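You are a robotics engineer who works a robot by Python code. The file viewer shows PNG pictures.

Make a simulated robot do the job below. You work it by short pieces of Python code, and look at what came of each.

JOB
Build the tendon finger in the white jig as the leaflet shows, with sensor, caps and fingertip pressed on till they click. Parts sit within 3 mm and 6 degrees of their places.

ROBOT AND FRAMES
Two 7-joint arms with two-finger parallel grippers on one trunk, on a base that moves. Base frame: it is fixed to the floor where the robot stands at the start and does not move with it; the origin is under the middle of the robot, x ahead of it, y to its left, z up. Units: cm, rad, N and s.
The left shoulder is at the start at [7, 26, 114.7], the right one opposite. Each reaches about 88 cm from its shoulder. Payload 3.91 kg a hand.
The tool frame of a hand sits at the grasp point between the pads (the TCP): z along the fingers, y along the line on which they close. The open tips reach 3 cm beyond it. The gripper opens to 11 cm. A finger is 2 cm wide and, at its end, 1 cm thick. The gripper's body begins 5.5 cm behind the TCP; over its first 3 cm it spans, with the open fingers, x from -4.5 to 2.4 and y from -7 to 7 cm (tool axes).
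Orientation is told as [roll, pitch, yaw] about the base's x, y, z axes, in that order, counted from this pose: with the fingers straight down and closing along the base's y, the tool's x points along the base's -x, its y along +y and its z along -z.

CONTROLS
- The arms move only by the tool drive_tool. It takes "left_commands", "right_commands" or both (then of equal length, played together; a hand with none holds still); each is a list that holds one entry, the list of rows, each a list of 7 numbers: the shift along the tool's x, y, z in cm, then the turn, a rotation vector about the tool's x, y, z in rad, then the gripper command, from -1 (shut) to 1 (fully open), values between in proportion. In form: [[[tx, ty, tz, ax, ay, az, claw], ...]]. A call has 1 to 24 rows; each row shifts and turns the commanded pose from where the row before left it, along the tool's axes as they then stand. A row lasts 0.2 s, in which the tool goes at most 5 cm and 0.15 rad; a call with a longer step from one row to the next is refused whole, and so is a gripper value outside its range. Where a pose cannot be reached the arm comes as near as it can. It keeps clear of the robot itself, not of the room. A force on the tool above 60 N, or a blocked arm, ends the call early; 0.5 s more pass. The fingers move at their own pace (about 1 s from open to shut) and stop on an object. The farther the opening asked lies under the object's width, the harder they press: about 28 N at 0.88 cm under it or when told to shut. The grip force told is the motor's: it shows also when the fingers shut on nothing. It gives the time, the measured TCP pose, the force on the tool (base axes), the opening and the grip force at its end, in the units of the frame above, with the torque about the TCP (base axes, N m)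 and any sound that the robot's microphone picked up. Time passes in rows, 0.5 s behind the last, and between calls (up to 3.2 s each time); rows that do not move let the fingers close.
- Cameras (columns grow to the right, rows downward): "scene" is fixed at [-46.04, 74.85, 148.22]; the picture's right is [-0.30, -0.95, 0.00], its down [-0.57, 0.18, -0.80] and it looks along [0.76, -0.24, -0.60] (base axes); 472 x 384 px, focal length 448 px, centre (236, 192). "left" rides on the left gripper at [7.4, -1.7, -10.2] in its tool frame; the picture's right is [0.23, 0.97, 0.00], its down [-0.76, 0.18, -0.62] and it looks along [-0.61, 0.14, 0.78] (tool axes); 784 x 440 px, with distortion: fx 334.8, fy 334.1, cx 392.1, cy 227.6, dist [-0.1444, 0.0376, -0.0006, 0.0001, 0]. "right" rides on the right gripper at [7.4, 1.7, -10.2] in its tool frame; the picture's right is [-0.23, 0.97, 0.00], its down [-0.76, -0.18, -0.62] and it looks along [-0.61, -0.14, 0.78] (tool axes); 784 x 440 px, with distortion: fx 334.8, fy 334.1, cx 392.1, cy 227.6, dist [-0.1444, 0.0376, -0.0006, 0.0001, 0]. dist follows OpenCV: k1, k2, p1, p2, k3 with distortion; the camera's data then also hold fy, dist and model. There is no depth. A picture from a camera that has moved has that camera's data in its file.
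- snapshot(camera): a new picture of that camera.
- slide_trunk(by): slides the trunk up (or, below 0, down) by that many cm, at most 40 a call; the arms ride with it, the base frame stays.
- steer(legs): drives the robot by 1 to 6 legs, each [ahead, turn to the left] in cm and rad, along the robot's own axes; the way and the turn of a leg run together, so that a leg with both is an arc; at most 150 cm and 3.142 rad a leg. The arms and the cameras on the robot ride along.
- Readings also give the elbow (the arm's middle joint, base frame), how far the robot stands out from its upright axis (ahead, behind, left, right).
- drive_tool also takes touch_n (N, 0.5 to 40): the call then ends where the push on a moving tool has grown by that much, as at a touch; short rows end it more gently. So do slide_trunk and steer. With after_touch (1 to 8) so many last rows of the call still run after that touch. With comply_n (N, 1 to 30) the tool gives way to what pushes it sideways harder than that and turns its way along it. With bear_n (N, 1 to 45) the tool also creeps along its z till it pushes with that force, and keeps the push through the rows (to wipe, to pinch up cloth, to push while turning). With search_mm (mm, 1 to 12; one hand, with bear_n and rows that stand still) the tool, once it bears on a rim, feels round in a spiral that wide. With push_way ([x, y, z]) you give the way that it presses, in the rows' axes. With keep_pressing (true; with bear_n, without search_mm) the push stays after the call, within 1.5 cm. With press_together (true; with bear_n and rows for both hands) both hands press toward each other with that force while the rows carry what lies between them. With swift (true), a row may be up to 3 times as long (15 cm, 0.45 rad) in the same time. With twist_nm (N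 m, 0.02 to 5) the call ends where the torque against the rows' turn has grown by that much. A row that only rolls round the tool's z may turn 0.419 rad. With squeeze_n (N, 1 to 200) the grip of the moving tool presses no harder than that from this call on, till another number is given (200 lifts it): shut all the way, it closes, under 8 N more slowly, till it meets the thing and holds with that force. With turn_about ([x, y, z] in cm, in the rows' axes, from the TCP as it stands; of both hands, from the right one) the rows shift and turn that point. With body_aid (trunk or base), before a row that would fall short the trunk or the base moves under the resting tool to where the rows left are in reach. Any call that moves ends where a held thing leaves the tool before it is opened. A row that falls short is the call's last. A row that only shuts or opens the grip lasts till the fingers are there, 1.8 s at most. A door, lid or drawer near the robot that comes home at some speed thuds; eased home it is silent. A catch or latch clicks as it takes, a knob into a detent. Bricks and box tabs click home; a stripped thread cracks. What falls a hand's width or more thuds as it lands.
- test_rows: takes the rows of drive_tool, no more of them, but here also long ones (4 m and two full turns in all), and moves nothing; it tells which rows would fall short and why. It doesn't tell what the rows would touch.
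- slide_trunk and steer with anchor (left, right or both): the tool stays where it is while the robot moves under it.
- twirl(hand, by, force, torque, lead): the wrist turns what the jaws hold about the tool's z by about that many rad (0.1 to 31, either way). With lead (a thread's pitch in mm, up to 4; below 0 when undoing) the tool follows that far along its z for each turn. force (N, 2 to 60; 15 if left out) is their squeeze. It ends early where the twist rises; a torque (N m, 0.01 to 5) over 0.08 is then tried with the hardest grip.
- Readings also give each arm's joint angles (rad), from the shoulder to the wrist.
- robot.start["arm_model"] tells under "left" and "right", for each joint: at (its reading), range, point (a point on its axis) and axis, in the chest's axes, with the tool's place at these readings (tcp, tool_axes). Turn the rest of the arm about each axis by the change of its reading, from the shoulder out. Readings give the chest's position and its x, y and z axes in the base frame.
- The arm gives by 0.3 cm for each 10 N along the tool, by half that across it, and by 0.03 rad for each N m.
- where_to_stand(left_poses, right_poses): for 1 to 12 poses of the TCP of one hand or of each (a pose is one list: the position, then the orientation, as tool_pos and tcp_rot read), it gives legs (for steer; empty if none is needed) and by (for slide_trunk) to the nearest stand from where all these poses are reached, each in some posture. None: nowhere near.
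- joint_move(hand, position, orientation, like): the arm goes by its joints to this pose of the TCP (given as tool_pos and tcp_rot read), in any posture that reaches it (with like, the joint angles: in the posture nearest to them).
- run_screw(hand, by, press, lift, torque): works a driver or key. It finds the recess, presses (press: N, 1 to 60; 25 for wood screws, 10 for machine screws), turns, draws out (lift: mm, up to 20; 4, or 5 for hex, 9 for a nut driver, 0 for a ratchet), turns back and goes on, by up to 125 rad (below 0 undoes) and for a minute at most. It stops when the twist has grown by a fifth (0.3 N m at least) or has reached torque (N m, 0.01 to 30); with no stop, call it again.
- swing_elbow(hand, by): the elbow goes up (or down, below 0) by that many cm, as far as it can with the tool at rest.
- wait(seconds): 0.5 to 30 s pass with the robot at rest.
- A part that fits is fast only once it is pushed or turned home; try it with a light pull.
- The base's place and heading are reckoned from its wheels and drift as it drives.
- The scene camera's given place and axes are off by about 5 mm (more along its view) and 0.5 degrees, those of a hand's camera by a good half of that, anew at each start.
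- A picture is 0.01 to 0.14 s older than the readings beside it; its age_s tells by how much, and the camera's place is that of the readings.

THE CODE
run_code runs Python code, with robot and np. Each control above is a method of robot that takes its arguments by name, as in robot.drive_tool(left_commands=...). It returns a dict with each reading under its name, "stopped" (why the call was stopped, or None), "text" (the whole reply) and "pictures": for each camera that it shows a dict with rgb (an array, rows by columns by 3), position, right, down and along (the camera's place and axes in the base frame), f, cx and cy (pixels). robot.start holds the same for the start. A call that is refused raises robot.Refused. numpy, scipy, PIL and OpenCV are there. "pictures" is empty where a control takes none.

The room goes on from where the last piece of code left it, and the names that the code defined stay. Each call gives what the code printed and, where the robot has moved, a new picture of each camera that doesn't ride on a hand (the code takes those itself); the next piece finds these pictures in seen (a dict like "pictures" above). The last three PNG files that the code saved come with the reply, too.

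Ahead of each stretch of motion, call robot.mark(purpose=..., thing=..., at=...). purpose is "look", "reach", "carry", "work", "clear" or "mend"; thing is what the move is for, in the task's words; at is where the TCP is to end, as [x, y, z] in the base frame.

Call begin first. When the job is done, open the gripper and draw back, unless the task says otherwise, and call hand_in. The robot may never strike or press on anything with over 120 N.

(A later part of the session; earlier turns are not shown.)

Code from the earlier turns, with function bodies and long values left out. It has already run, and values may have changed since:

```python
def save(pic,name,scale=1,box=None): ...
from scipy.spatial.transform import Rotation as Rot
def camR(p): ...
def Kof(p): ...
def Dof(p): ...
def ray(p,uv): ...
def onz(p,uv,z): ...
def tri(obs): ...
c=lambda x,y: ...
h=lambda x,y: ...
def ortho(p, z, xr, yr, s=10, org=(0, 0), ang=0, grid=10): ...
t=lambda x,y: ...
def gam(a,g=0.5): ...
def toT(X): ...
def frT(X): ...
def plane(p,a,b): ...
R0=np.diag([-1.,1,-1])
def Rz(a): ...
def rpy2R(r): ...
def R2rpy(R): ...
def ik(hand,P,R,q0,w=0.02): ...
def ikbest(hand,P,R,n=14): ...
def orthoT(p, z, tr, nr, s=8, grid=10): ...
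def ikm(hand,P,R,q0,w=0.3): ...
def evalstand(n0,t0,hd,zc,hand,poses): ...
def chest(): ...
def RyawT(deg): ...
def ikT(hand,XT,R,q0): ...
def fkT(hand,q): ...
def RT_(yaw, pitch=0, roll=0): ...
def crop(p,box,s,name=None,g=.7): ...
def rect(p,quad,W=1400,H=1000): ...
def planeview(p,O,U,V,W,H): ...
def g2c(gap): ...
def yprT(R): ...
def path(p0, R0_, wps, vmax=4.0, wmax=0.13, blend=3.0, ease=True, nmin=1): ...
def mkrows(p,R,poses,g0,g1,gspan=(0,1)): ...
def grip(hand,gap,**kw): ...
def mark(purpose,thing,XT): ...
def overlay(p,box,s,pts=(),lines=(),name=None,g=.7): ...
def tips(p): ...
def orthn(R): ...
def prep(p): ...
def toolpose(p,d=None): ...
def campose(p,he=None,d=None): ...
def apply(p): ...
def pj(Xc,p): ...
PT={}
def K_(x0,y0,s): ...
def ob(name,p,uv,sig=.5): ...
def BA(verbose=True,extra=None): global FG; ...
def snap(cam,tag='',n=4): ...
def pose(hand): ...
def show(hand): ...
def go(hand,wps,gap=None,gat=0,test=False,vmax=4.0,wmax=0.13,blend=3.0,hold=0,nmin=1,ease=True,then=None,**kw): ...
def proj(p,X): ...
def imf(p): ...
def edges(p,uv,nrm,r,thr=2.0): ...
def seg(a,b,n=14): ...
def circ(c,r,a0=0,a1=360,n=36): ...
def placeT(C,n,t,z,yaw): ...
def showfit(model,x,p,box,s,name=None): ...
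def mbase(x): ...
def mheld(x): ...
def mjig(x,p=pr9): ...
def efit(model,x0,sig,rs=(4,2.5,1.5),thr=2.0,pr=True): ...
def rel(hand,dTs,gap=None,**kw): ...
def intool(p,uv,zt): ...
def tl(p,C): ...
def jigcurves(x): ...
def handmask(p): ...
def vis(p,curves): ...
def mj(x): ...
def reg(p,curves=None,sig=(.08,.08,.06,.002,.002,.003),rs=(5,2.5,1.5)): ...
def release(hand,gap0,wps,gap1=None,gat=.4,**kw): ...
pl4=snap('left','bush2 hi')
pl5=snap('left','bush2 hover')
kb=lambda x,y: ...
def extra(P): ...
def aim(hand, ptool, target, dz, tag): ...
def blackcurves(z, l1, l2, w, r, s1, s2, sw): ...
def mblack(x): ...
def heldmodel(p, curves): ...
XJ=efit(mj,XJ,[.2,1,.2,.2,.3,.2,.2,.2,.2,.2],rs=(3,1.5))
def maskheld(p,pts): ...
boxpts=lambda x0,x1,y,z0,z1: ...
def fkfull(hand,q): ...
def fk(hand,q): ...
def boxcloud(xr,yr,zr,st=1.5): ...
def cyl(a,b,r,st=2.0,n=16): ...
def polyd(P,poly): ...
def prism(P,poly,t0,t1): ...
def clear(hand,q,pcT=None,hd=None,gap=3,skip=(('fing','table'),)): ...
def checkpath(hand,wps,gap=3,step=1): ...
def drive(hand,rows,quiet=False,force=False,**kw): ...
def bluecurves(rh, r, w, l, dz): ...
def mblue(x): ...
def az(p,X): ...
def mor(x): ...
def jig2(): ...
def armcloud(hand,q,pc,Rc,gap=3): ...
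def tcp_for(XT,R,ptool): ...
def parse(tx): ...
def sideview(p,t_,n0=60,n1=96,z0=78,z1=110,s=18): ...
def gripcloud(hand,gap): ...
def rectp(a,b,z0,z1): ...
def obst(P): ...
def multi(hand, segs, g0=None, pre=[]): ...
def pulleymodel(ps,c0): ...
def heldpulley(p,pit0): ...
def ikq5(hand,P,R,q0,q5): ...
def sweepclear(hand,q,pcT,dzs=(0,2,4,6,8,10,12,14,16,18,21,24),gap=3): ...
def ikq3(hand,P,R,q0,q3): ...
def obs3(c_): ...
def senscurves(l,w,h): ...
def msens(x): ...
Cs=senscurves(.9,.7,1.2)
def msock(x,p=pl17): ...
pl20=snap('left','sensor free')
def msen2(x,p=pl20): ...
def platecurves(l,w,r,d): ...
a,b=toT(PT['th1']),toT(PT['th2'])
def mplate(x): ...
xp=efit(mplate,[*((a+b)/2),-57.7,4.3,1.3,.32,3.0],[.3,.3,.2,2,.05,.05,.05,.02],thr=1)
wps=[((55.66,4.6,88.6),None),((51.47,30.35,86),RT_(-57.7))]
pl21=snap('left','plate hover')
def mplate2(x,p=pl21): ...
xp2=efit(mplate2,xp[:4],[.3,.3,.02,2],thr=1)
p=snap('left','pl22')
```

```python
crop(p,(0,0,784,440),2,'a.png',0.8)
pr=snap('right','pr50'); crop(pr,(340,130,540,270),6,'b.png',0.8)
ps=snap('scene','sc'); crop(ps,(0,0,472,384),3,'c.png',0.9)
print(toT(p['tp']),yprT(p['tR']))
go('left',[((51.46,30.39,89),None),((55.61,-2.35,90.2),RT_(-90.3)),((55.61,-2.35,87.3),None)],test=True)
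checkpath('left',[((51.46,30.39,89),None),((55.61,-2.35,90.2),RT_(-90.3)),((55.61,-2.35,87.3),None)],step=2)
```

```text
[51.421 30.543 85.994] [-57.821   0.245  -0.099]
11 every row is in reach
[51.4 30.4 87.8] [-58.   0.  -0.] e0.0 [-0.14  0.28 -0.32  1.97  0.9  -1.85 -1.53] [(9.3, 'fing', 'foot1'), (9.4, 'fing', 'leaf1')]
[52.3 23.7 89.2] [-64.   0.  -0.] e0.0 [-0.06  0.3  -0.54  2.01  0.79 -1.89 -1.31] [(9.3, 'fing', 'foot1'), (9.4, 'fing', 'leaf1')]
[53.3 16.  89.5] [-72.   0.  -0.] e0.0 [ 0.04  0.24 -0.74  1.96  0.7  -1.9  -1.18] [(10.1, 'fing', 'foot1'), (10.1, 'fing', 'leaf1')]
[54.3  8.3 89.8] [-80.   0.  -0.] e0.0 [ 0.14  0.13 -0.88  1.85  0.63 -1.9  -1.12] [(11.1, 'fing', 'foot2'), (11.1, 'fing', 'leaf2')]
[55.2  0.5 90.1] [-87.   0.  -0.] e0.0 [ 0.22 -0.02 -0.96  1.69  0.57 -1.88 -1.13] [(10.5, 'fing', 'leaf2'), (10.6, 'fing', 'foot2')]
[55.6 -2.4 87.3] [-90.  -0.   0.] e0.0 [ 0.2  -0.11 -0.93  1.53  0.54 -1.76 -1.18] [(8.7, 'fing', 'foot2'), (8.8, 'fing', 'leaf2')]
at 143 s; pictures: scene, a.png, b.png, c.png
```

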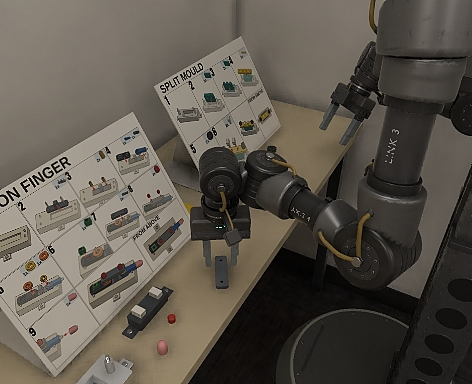

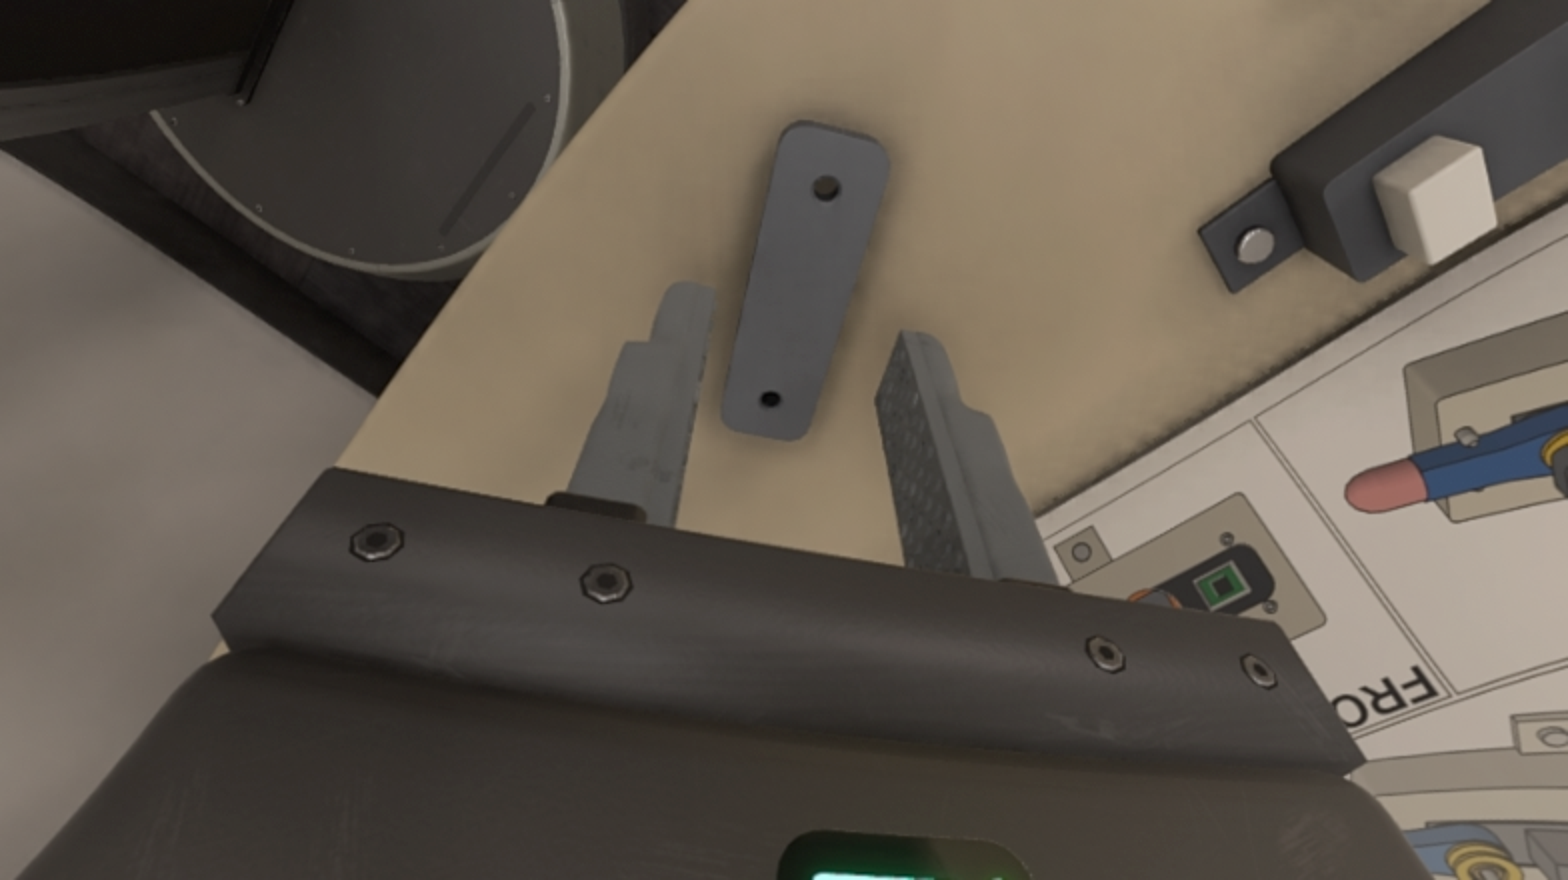

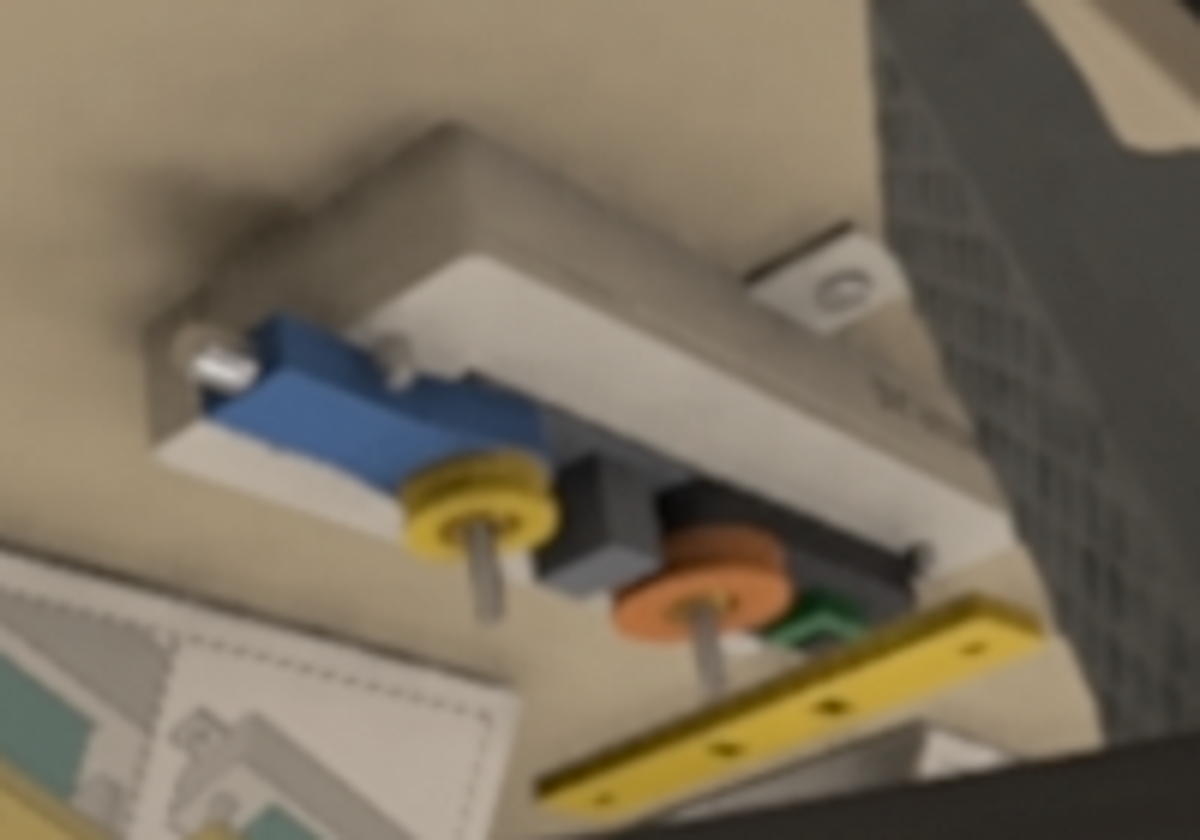

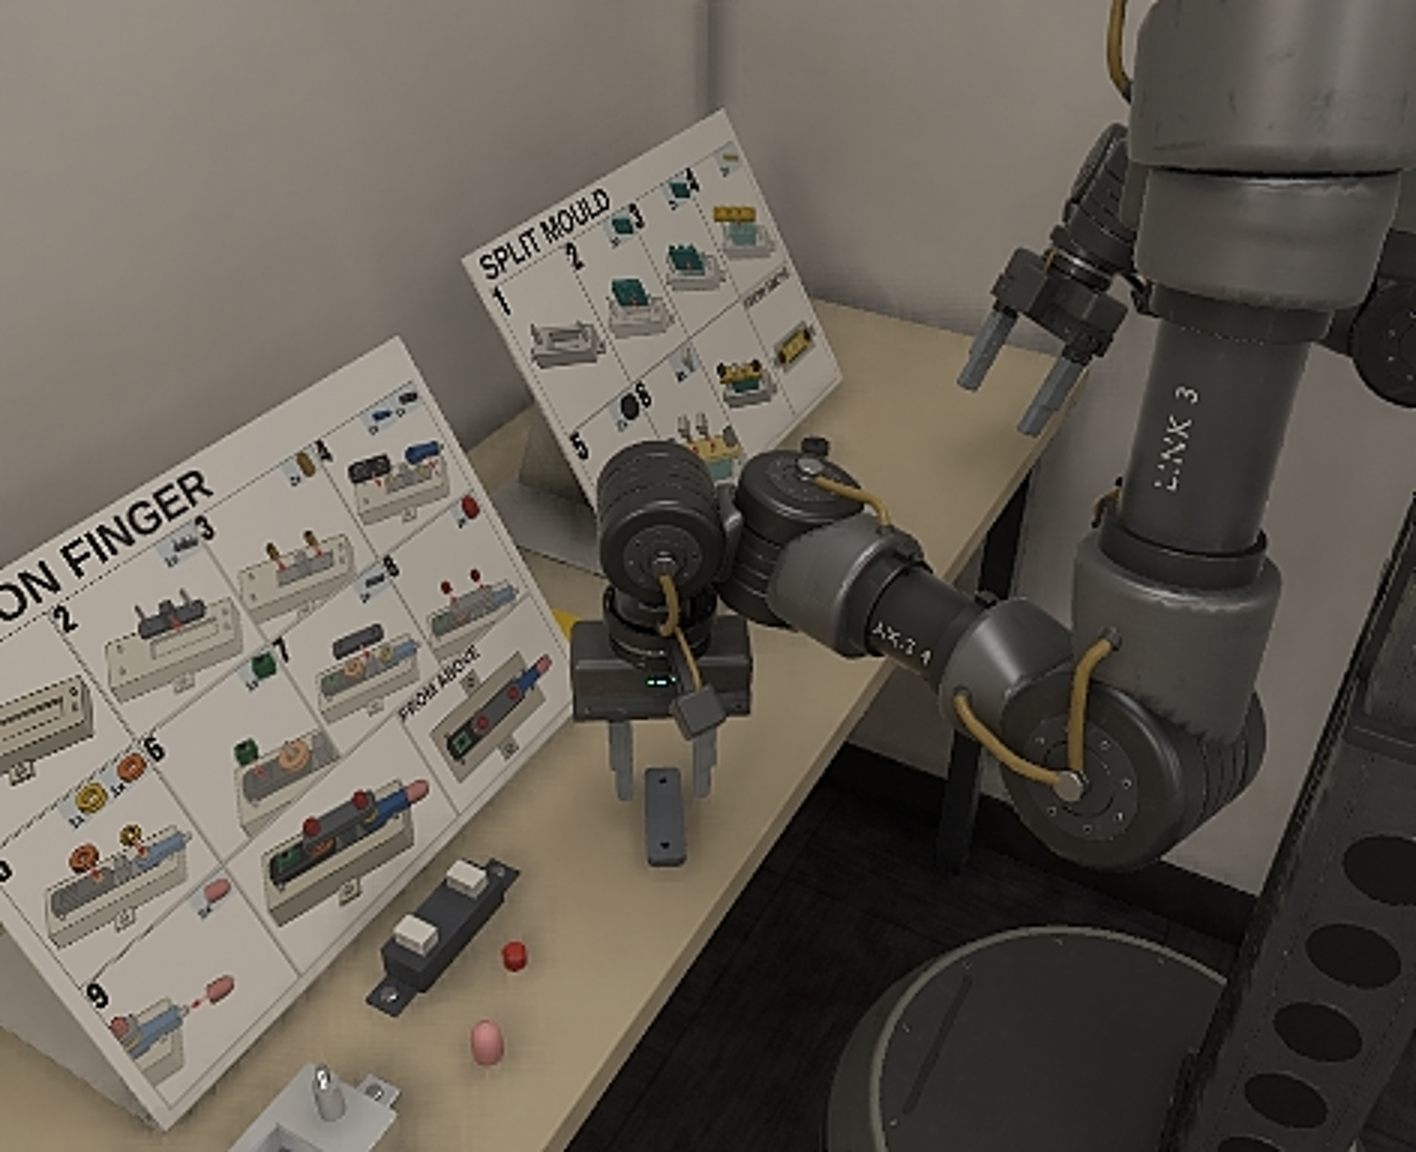

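```python
mark('reach','grey top plate',(51.46,30.39,83.13))
go('left',[((51.46,30.39,83.13),RT_(-57.5))],vmax=1.2,touch_n=6)
p=snap('left','pl23'); print(toT(p['tp']),yprT(p['tR']))
crop(p,(270,20,540,270),4,'a.png',0.8)
```

```text
t=144.1 left T [51.63 30.28 83.17] ypr [-57.5  -0.4  -0.1] F [-0.6 -0.4  0.3] M [-0.01 -0.03 -0.01] gap 3.98 gf 0.1 | q [-0.14  0.14 -0.21  1.81  0.92 -1.7  -1.69] elb [ 23.  30. 103.] zc 140.29 stop: None []
[51.629 30.278 83.165] [-57.472  -0.437  -0.093]
at 144 s; pictures: scene, a.png
```

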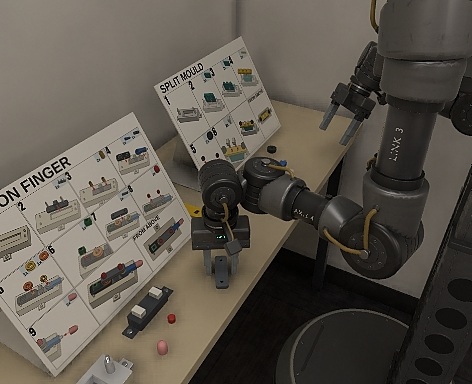

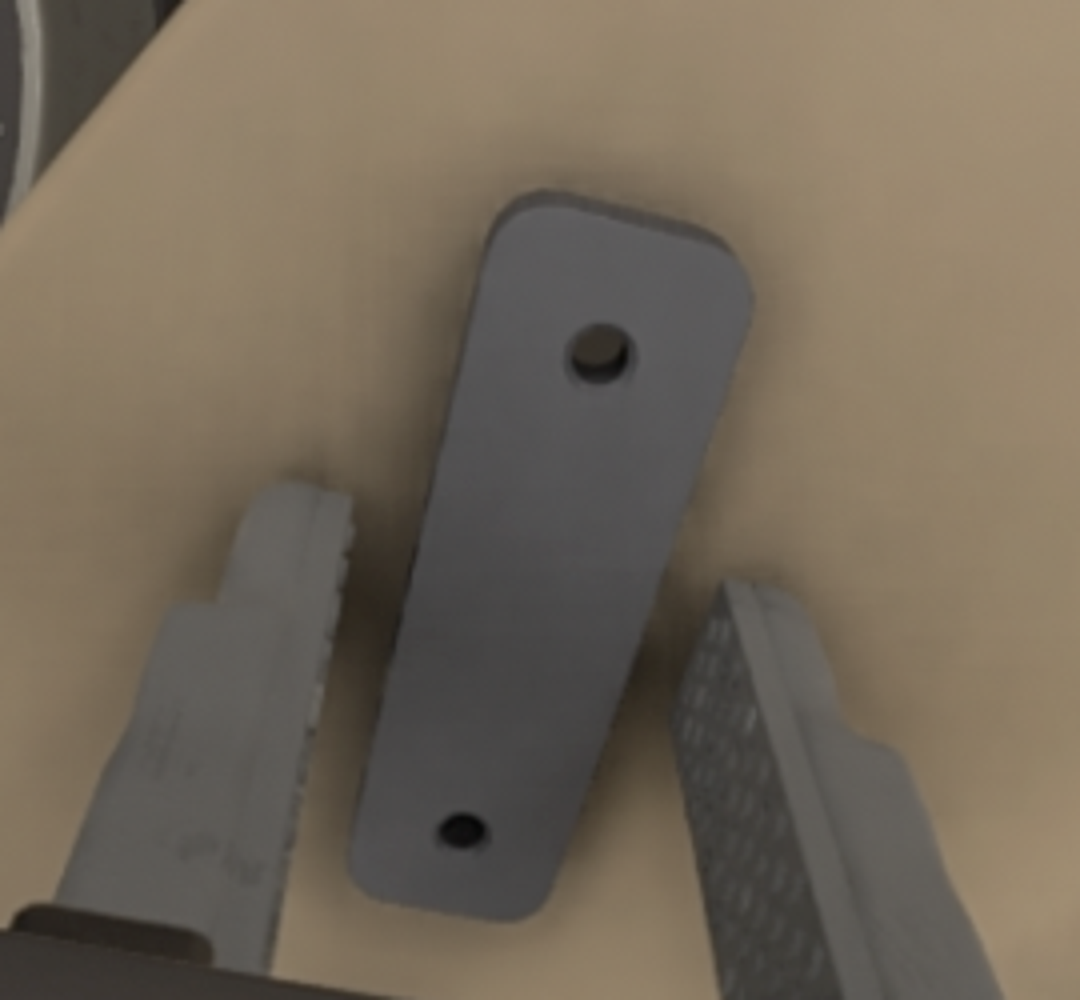

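```python
PC=platecurves(4.33,1.31,0.28,3.0)
cur=[PC[k] for k in ('L','R','F','N','H1','H2')]
x=efit(heldmodel(p,cur),[0,0,2.57,0,0,0],[.3,.3,.1,3,1,1],rs=(6,3,1.5))
grip('left',1.8)
p=snap('left','pl24')
xh=efit(heldmodel(p,cur),[x[0],0,x[2],0,0,0],[.3,.3,.1,3,1,1],rs=(4,2.5,1.5))
showfit(heldmodel(p,cur),xh,p,(270,20,540,270),4,'a.png')
print(toT(p['tp']),yprT(p['tR']))
```

```text
fit [ 0.146  0.002  2.547 -0.278 -1.273 -0.207] n 89/96 med 0.22 px
t=145.0 left T [51.63 30.29 83.15] ypr [-57.4  -0.4  -0.1] F [-0.   0.8  0.9] M [ 0.05 -0.01 -0.02] gap 2.53 gf 22.4 | q [-0.14  0.14 -0.21  1.81  0.92 -1.69 -1.69] elb [ 23.  30. 103.] zc 140.29 stop: None []
fit [ 0.14   0.011  2.505 -0.288 -1.081  0.093] n 79/96 med 0.29 px
[51.625 30.29  83.149] [-57.409  -0.445  -0.089]
at 145 s; pictures: scene, a.png
```

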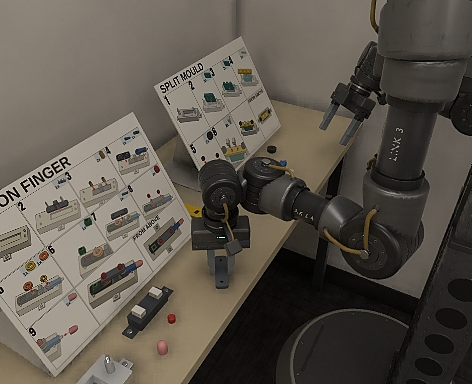

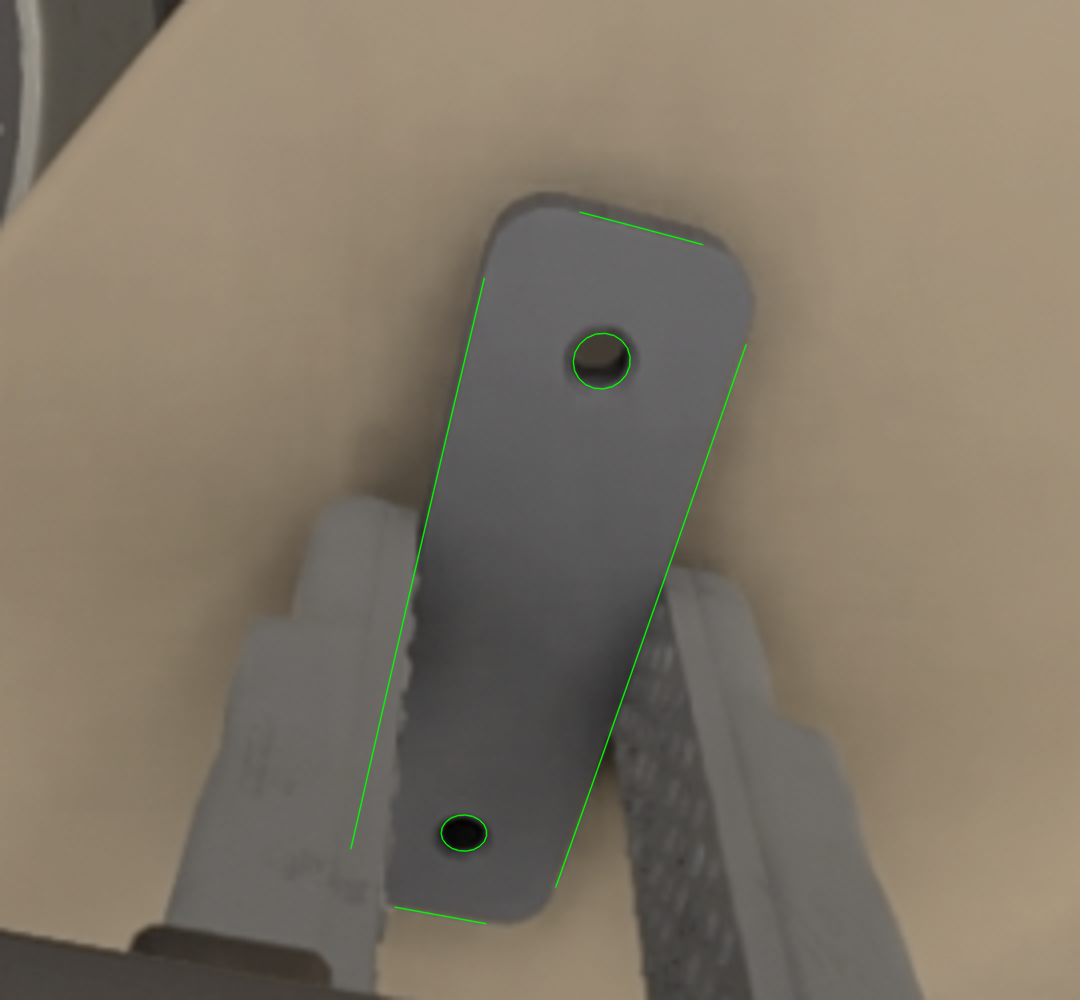

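```python
Rp=RT_(-90.3+0.28,-0.6)
mid=(toT(PT['P1'])+toT(PT['P2']))/2
X=tcp_for((mid[0],mid[1],86.75),Rp,(0.14,0.01,3.13))
mark('carry','grey top plate',(X[0],X[1],87.35))
go('left',[((51.6,30.3,90.3),None),((X[0]-.3,X[1]+4,90.4),RT_(-87,-.6)),(X,Rp)],blend=2.5)
p=snap('left','pl25'); maskheld(p,boxpts(-4.4,4.7,1.45,2.4,3.2)); reg(p)
xh2=efit(heldmodel(p,cur),xh,[.3,.3,.1,3,1,1],rs=(2.5,1.5))
overlay(p,(230,0,580,300),4,pts=[PT['P1'],PT['P2']],lines=[C for q,C in heldmodel(p,cur)(xh)]+list(jigcurves(XJ)),name='a.png')
for d,k in ((3,'P1'),(-3,'P2')):
    Rq=R0@Rot.from_euler('zyx',xh[3:6],degrees=True).as_matrix()
    print(k,toT(PT[k])-toT(tl(p,np.array([-d,0,-.6])@Rq.T+xh[:3])))
pr=snap('right','pr51'); crop(pr,(340,130,540,290),6,'b.png',0.8)
```

```text
t=147.9 left T [55.54 -2.44 89.81] ypr [-90.   -0.7   0.1] F [0.6 0.  0.2] M [-0.02  0.01 -0.02] gap 2.53 gf 21.9 | q [ 0.24 -0.09 -0.99  1.6   0.56 -1.86 -1.13] elb [ 36.  20. 104.] zc 140.3 stop: None []
fit [ 0.001 -0.044  0.035  0.    -0.     0.001] n 93/93 med 0.10 px
reg pl25 [55.506 -2.476 89.846] [-89.944  -0.714   0.078]
fit [ 0.182 -0.008  2.443 -0.007 -0.83   0.222] n 70/96 med 0.26 px
P1 [ 0.094 -0.062 -0.989]
P2 [ 0.087 -0.022 -1.051]
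at 148 s; pictures: scene, a.png, b.png
```

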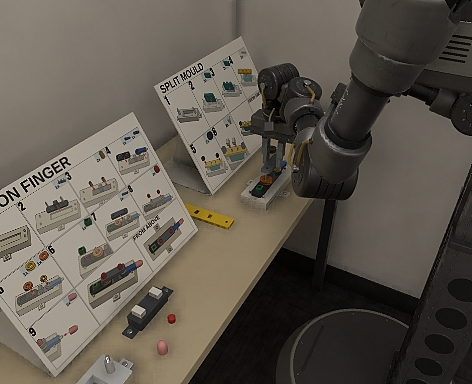

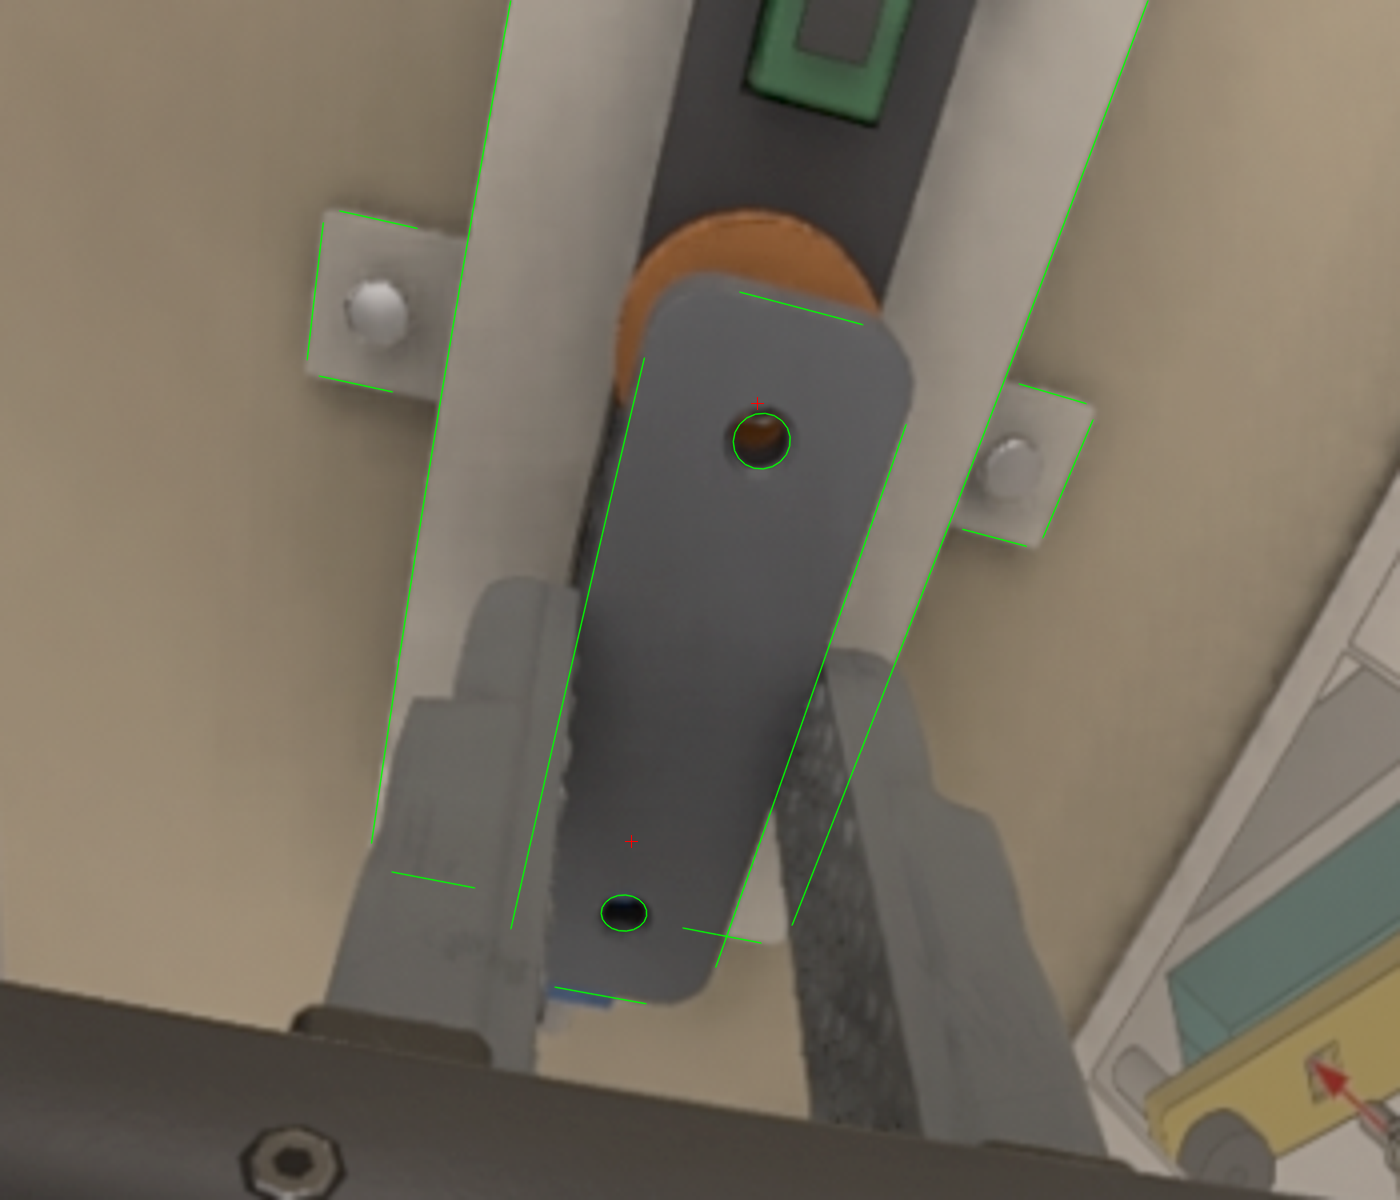

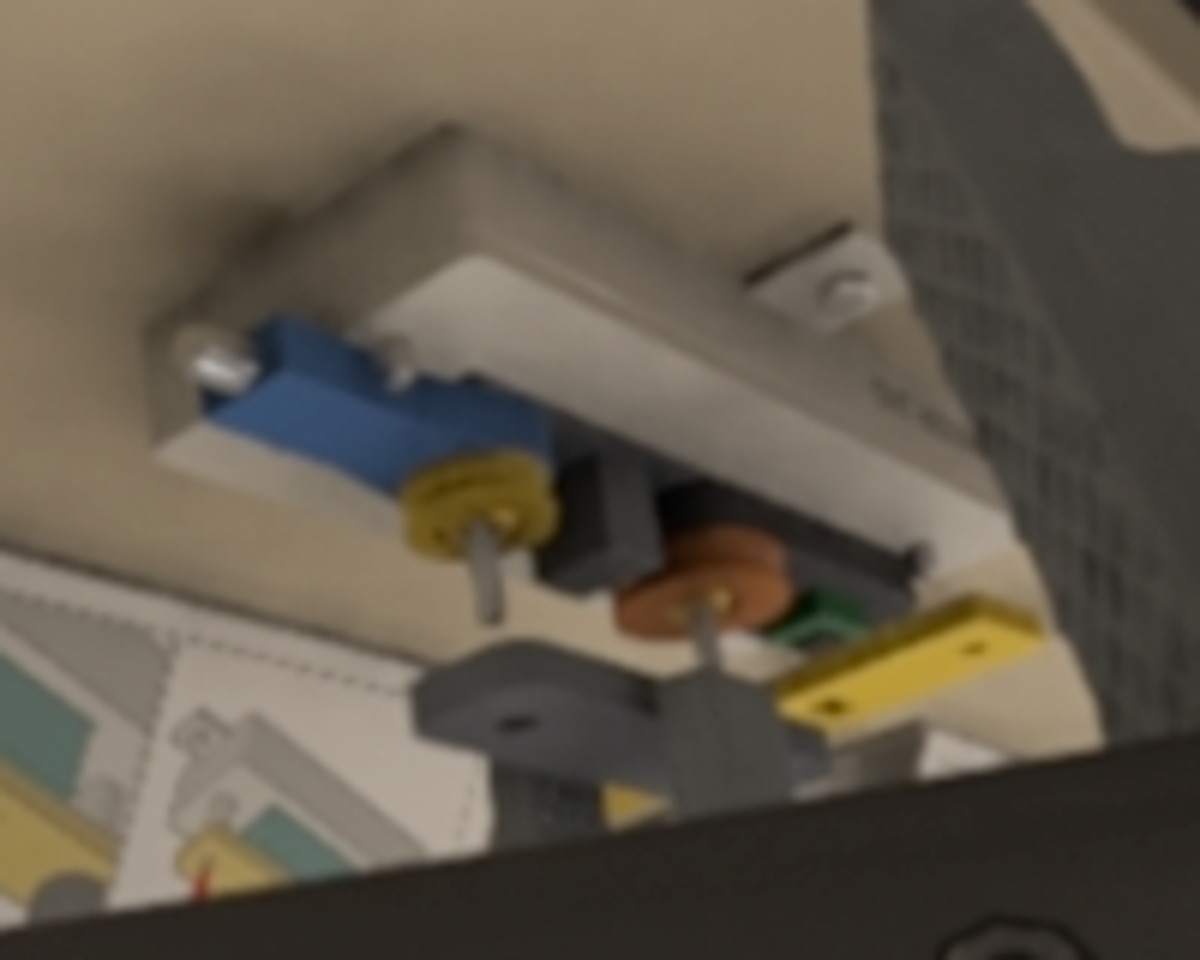

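```python
ppl=np.array([0.15,0.0,3.1])
midb=(PT['P1']+PT['P2'])/2
e=toT(midb)+[0,0,.22]-toT(tl(p,ppl)); print(e)
rel('left',[(e[0]*.8,e[1]*.8,e[2]*.45),(e[0]*.2,e[1]*.2,e[2]*.55)])
def platechk(tag):
    p=snap('left',tag); maskheld(p,boxpts(-4.4,4.7,1.45,2.4,3.2)); reg(p)
    Rq=R0@Rot.from_euler('zyx',xh[3:6],degrees=True).as_matrix()
    for d,k in ((3,'P1'),(-3,'P2')): print(k,toT(PT[k])-toT(tl(p,np.array([-d,0,-.6])@Rq.T+xh[:3])))
    return p
p=platechk('pl26')
overlay(p,(380,70,460,150),12,pts=[PT['P1'],PT['P2']],lines=[],name='a.png')
pr=snap('right','pr52'); crop(pr,(340,130,540,290),6,'b.png',0.8)
```

```text
[ 0.103 -0.063 -0.806]
t=148.7 left T [55.69 -2.53 89.07] ypr [-89.9  -0.6   0.1] F [ 0.1  0.1 -1. ] M [-0.02  0.01 -0.01] gap 2.53 gf 22.0 | q [ 0.24 -0.1  -0.97  1.57  0.56 -1.83 -1.14] elb [ 36.  20. 105.] zc 140.3 stop: None []
fit [-0.025 -0.02   0.015  0.001 -0.     0.   ] n 96/96 med 0.11 px
reg pl26 [55.655 -2.525 89.082] [-89.913  -0.601   0.113]
P1 [-0.055 -0.007 -0.219]
P2 [-0.065  0.033 -0.293]
at 149 s; pictures: scene, a.png, b.png
```

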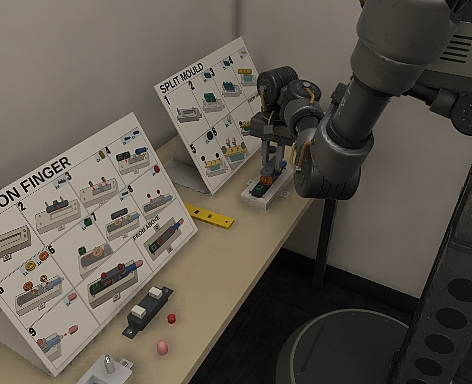

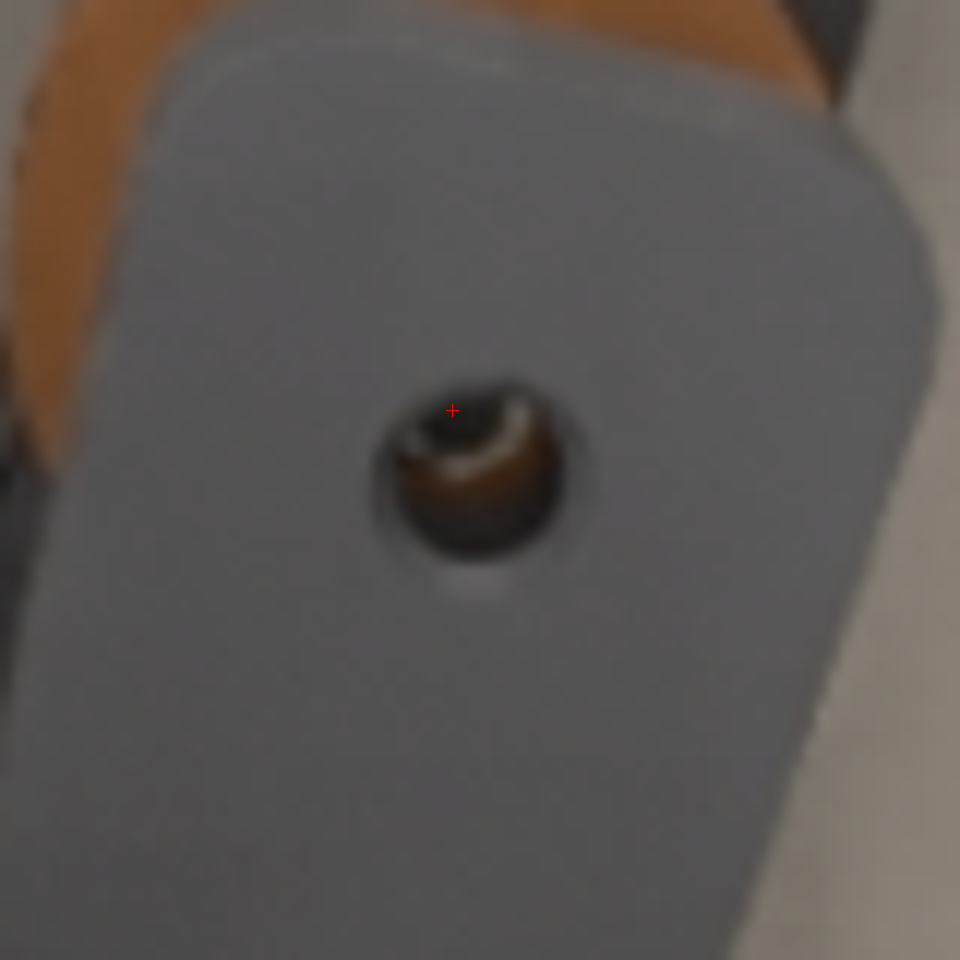

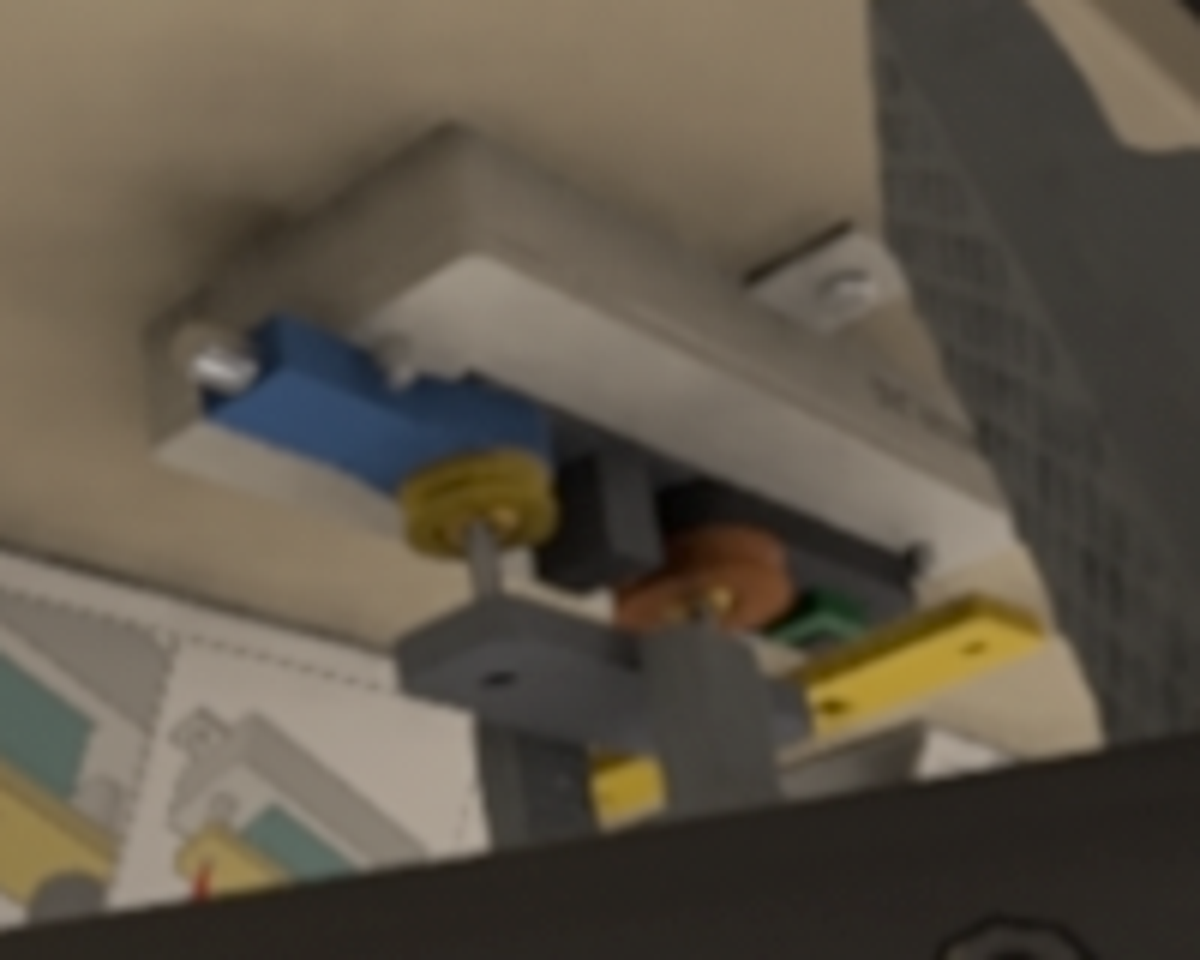

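```python
rel('left',[(-.08,.015,-.12),(-.01,0,-.15),(0,0,-.15),(-.01,0,-.2),(-.01,0,-.25),(-.01,0,-.3),(-.01,0,-.3),(0,0,-.2),(0,0,-.15),(0,0,-.12)],touch_n=7)
p=platechk('pl27')
overlay(p,(230,0,580,300),4,pts=[PT['P1'],PT['P2']],lines=[],name='a.png')
pr=snap('right','pr53'); crop(pr,(340,130,540,290),6,'b.png',0.8)
```

```text
t=151.0 left T [55.56 -2.6  87.35] ypr [-90.   -0.6   0.2] F [1.3 1.7 5.4] M [ 0.05 -0.05 -0.08] gap 2.53 gf 22.1 | q [ 0.21 -0.11 -0.95  1.52  0.55 -1.77 -1.16] elb [ 35.  20. 104.] zc 140.39 stop: None []
fit [-0.026 -0.019  0.044  0.001 -0.     0.001] n 99/99 med 0.13 px
reg pl27 [55.523 -2.591 87.396] [-89.981  -0.64    0.21 ]
P1 [0.067 0.058 1.464]
P2 [0.064 0.098 1.394]
at 151 s; pictures: scene, a.png, b.png
```

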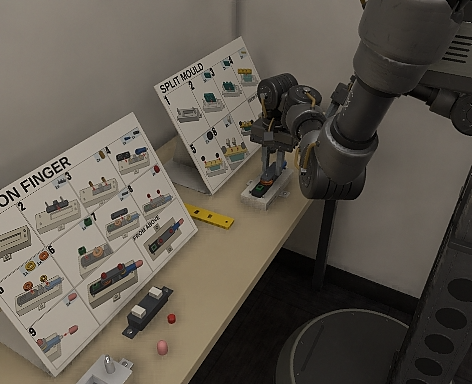

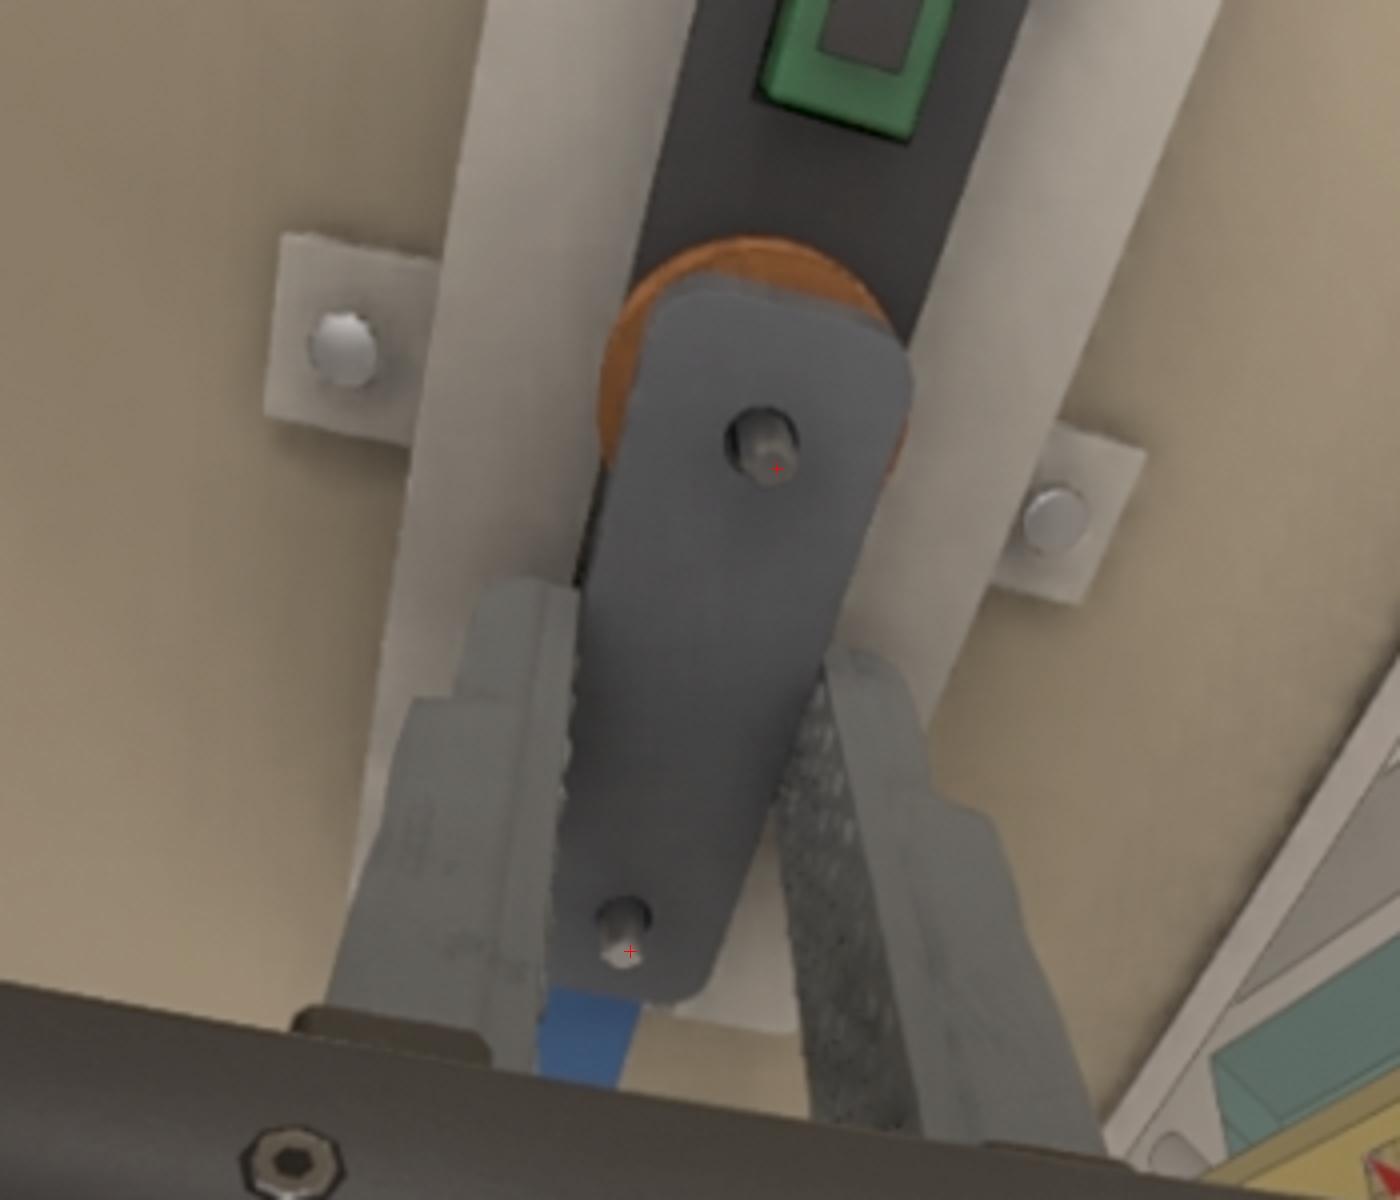

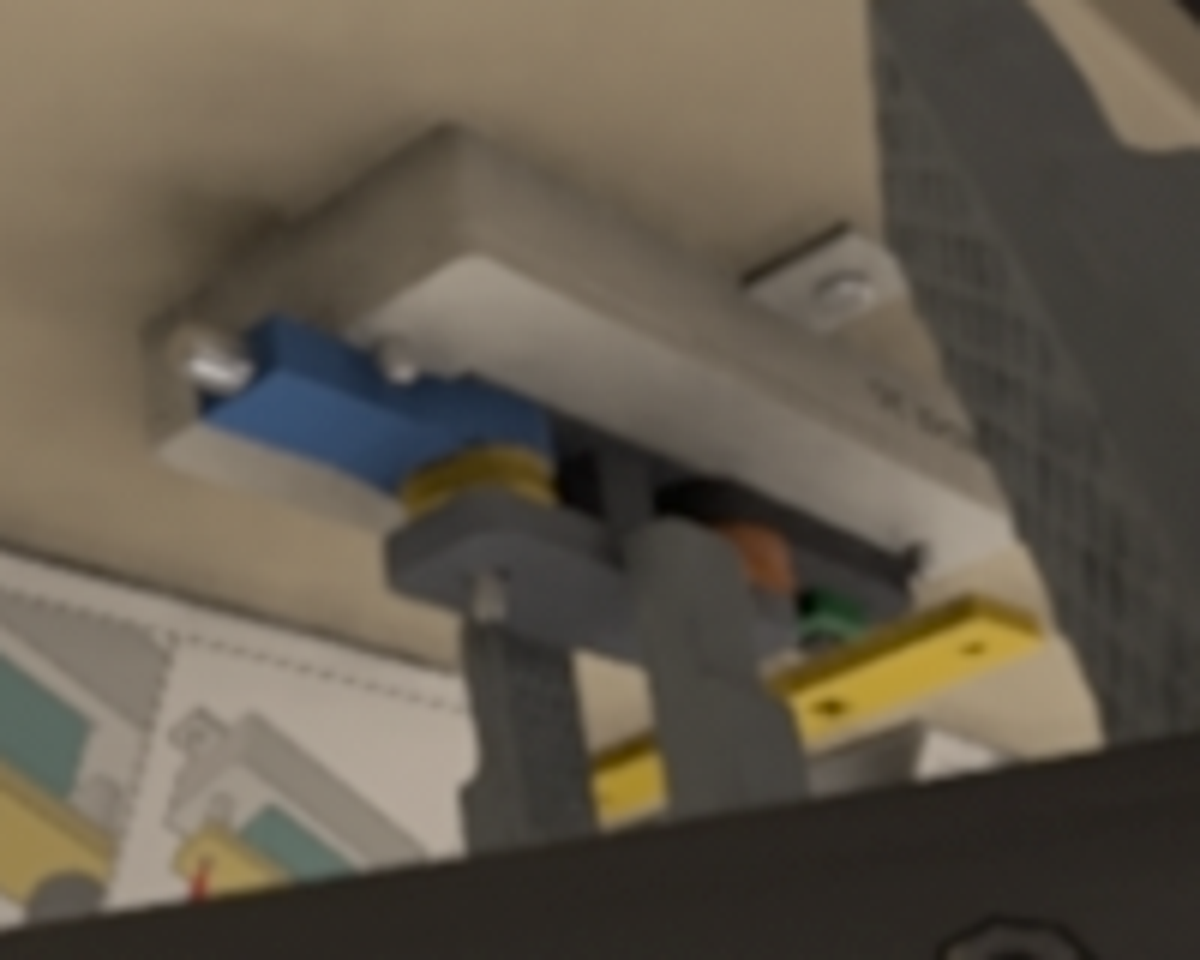

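```python
Xc=toT(p['tp'])
wps=[((Xc[0],Xc[1],90.6),None),((54.5,20,90.6),RT_(-68)),((53.6,45.2,89.5),RT_(-40)),((53.6,45.2,86.6),None)]
checkpath('left',wps,gap=3.6,step=2)
mark('clear','grey top plate',(Xc[0],Xc[1],90.6))
grip('left',3.6)
mark('reach','red cap',(53.6,45.2,83.3))
go('left',wps,blend=2.5,gap=3.2,gat=.5)
p=snap('left','pl28'); crop(p,(0,0,784,440),2,'a.png',0.8)
pr=snap('right','pr54'); crop(pr,(340,130,540,290),6,'b.png',0.8)
```

```text
[55.5 -2.6 89.2] [-90.  -1.   0.] e0.0 [ 0.23 -0.09 -0.98  1.58  0.55 -1.83 -1.13] [(9.6, 'fing', 'foot2'), (9.6, 'fing', 'leaf2')]
[55.2  3.8 90.6] [-84.  -0.   0.] e0.0 [ 0.2   0.05 -0.94  1.77  0.58 -1.91 -1.1 ] [(10.4, 'fing', 'leaf2'), (10.6, 'fing', 'foot2')]
[54.9 11.5 90.6] [-76.  -0.   0.] e0.0 [ 0.13  0.18 -0.82  1.9   0.64 -1.93 -1.13] [(10.9, 'fing', 'leaf2'), (11.1, 'fing', 'foot2')]
[54.5 19.2 90.6] [-69.  -0.   0.] e0.0 [ 0.04  0.27 -0.65  1.98  0.72 -1.93 -1.22] [(8.2, 'fing', 'leaf1'), (9.0, 'fing', 'foot1')]
[54.3 26.9 90.3] [-60.  -0.   0.] e0.0 [-0.04  0.31 -0.45  1.99  0.82 -1.93 -1.36] [(8.0, 'fing', 'leaf1'), (8.6, 'fing', 'foot1')]
[54.  34.6 90. ] [-52.  -0.   0.] e0.0 [-0.08  0.31 -0.22  1.95  0.91 -1.93 -1.53] [(8.2, 'fing', 'leaf1'), (8.6, 'fing', 'foot1')]
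[53.7 42.4 89.6] [-43.  -0.   0.] e0.0 [-0.07  0.3   0.02  1.85  0.97 -1.93 -1.69] [(8.4, 'fing', 'leaf1'), (8.6, 'fing', 'foot1')]
[53.6 45.2 86.6] [-40.  -0.   0.] e0.0 [-0.03  0.21  0.18  1.71  0.98 -1.82 -1.84] [(6.9, 'fing', 'foot1'), (7.1, 'fing', 'leaf1')]
t=152.0 left T [55.57 -2.6  87.34] ypr [-90.   -0.6   0.1] F [0.8 0.3 0.4] M [-0.01  0.01  0.  ] gap 3.62 gf 0.1 | q [ 0.21 -0.11 -0.95  1.52  0.55 -1.77 -1.16] elb [ 35.  20. 104.] zc 140.26 stop: None []
t=155.5 left T [53.51 45.06 86.41] ypr [-40.1   0.3  -0.1] F [0.3 0.4 0.6] M [ 0.05 -0.01 -0.01] gap 3.21 gf 0.0 | q [-0.03  0.22  0.16  1.7   1.03 -1.83 -1.88] elb [ 27.  35. 103.] zc 140.26 stop: None []
at 155 s; pictures: scene, a.png, b.png
```

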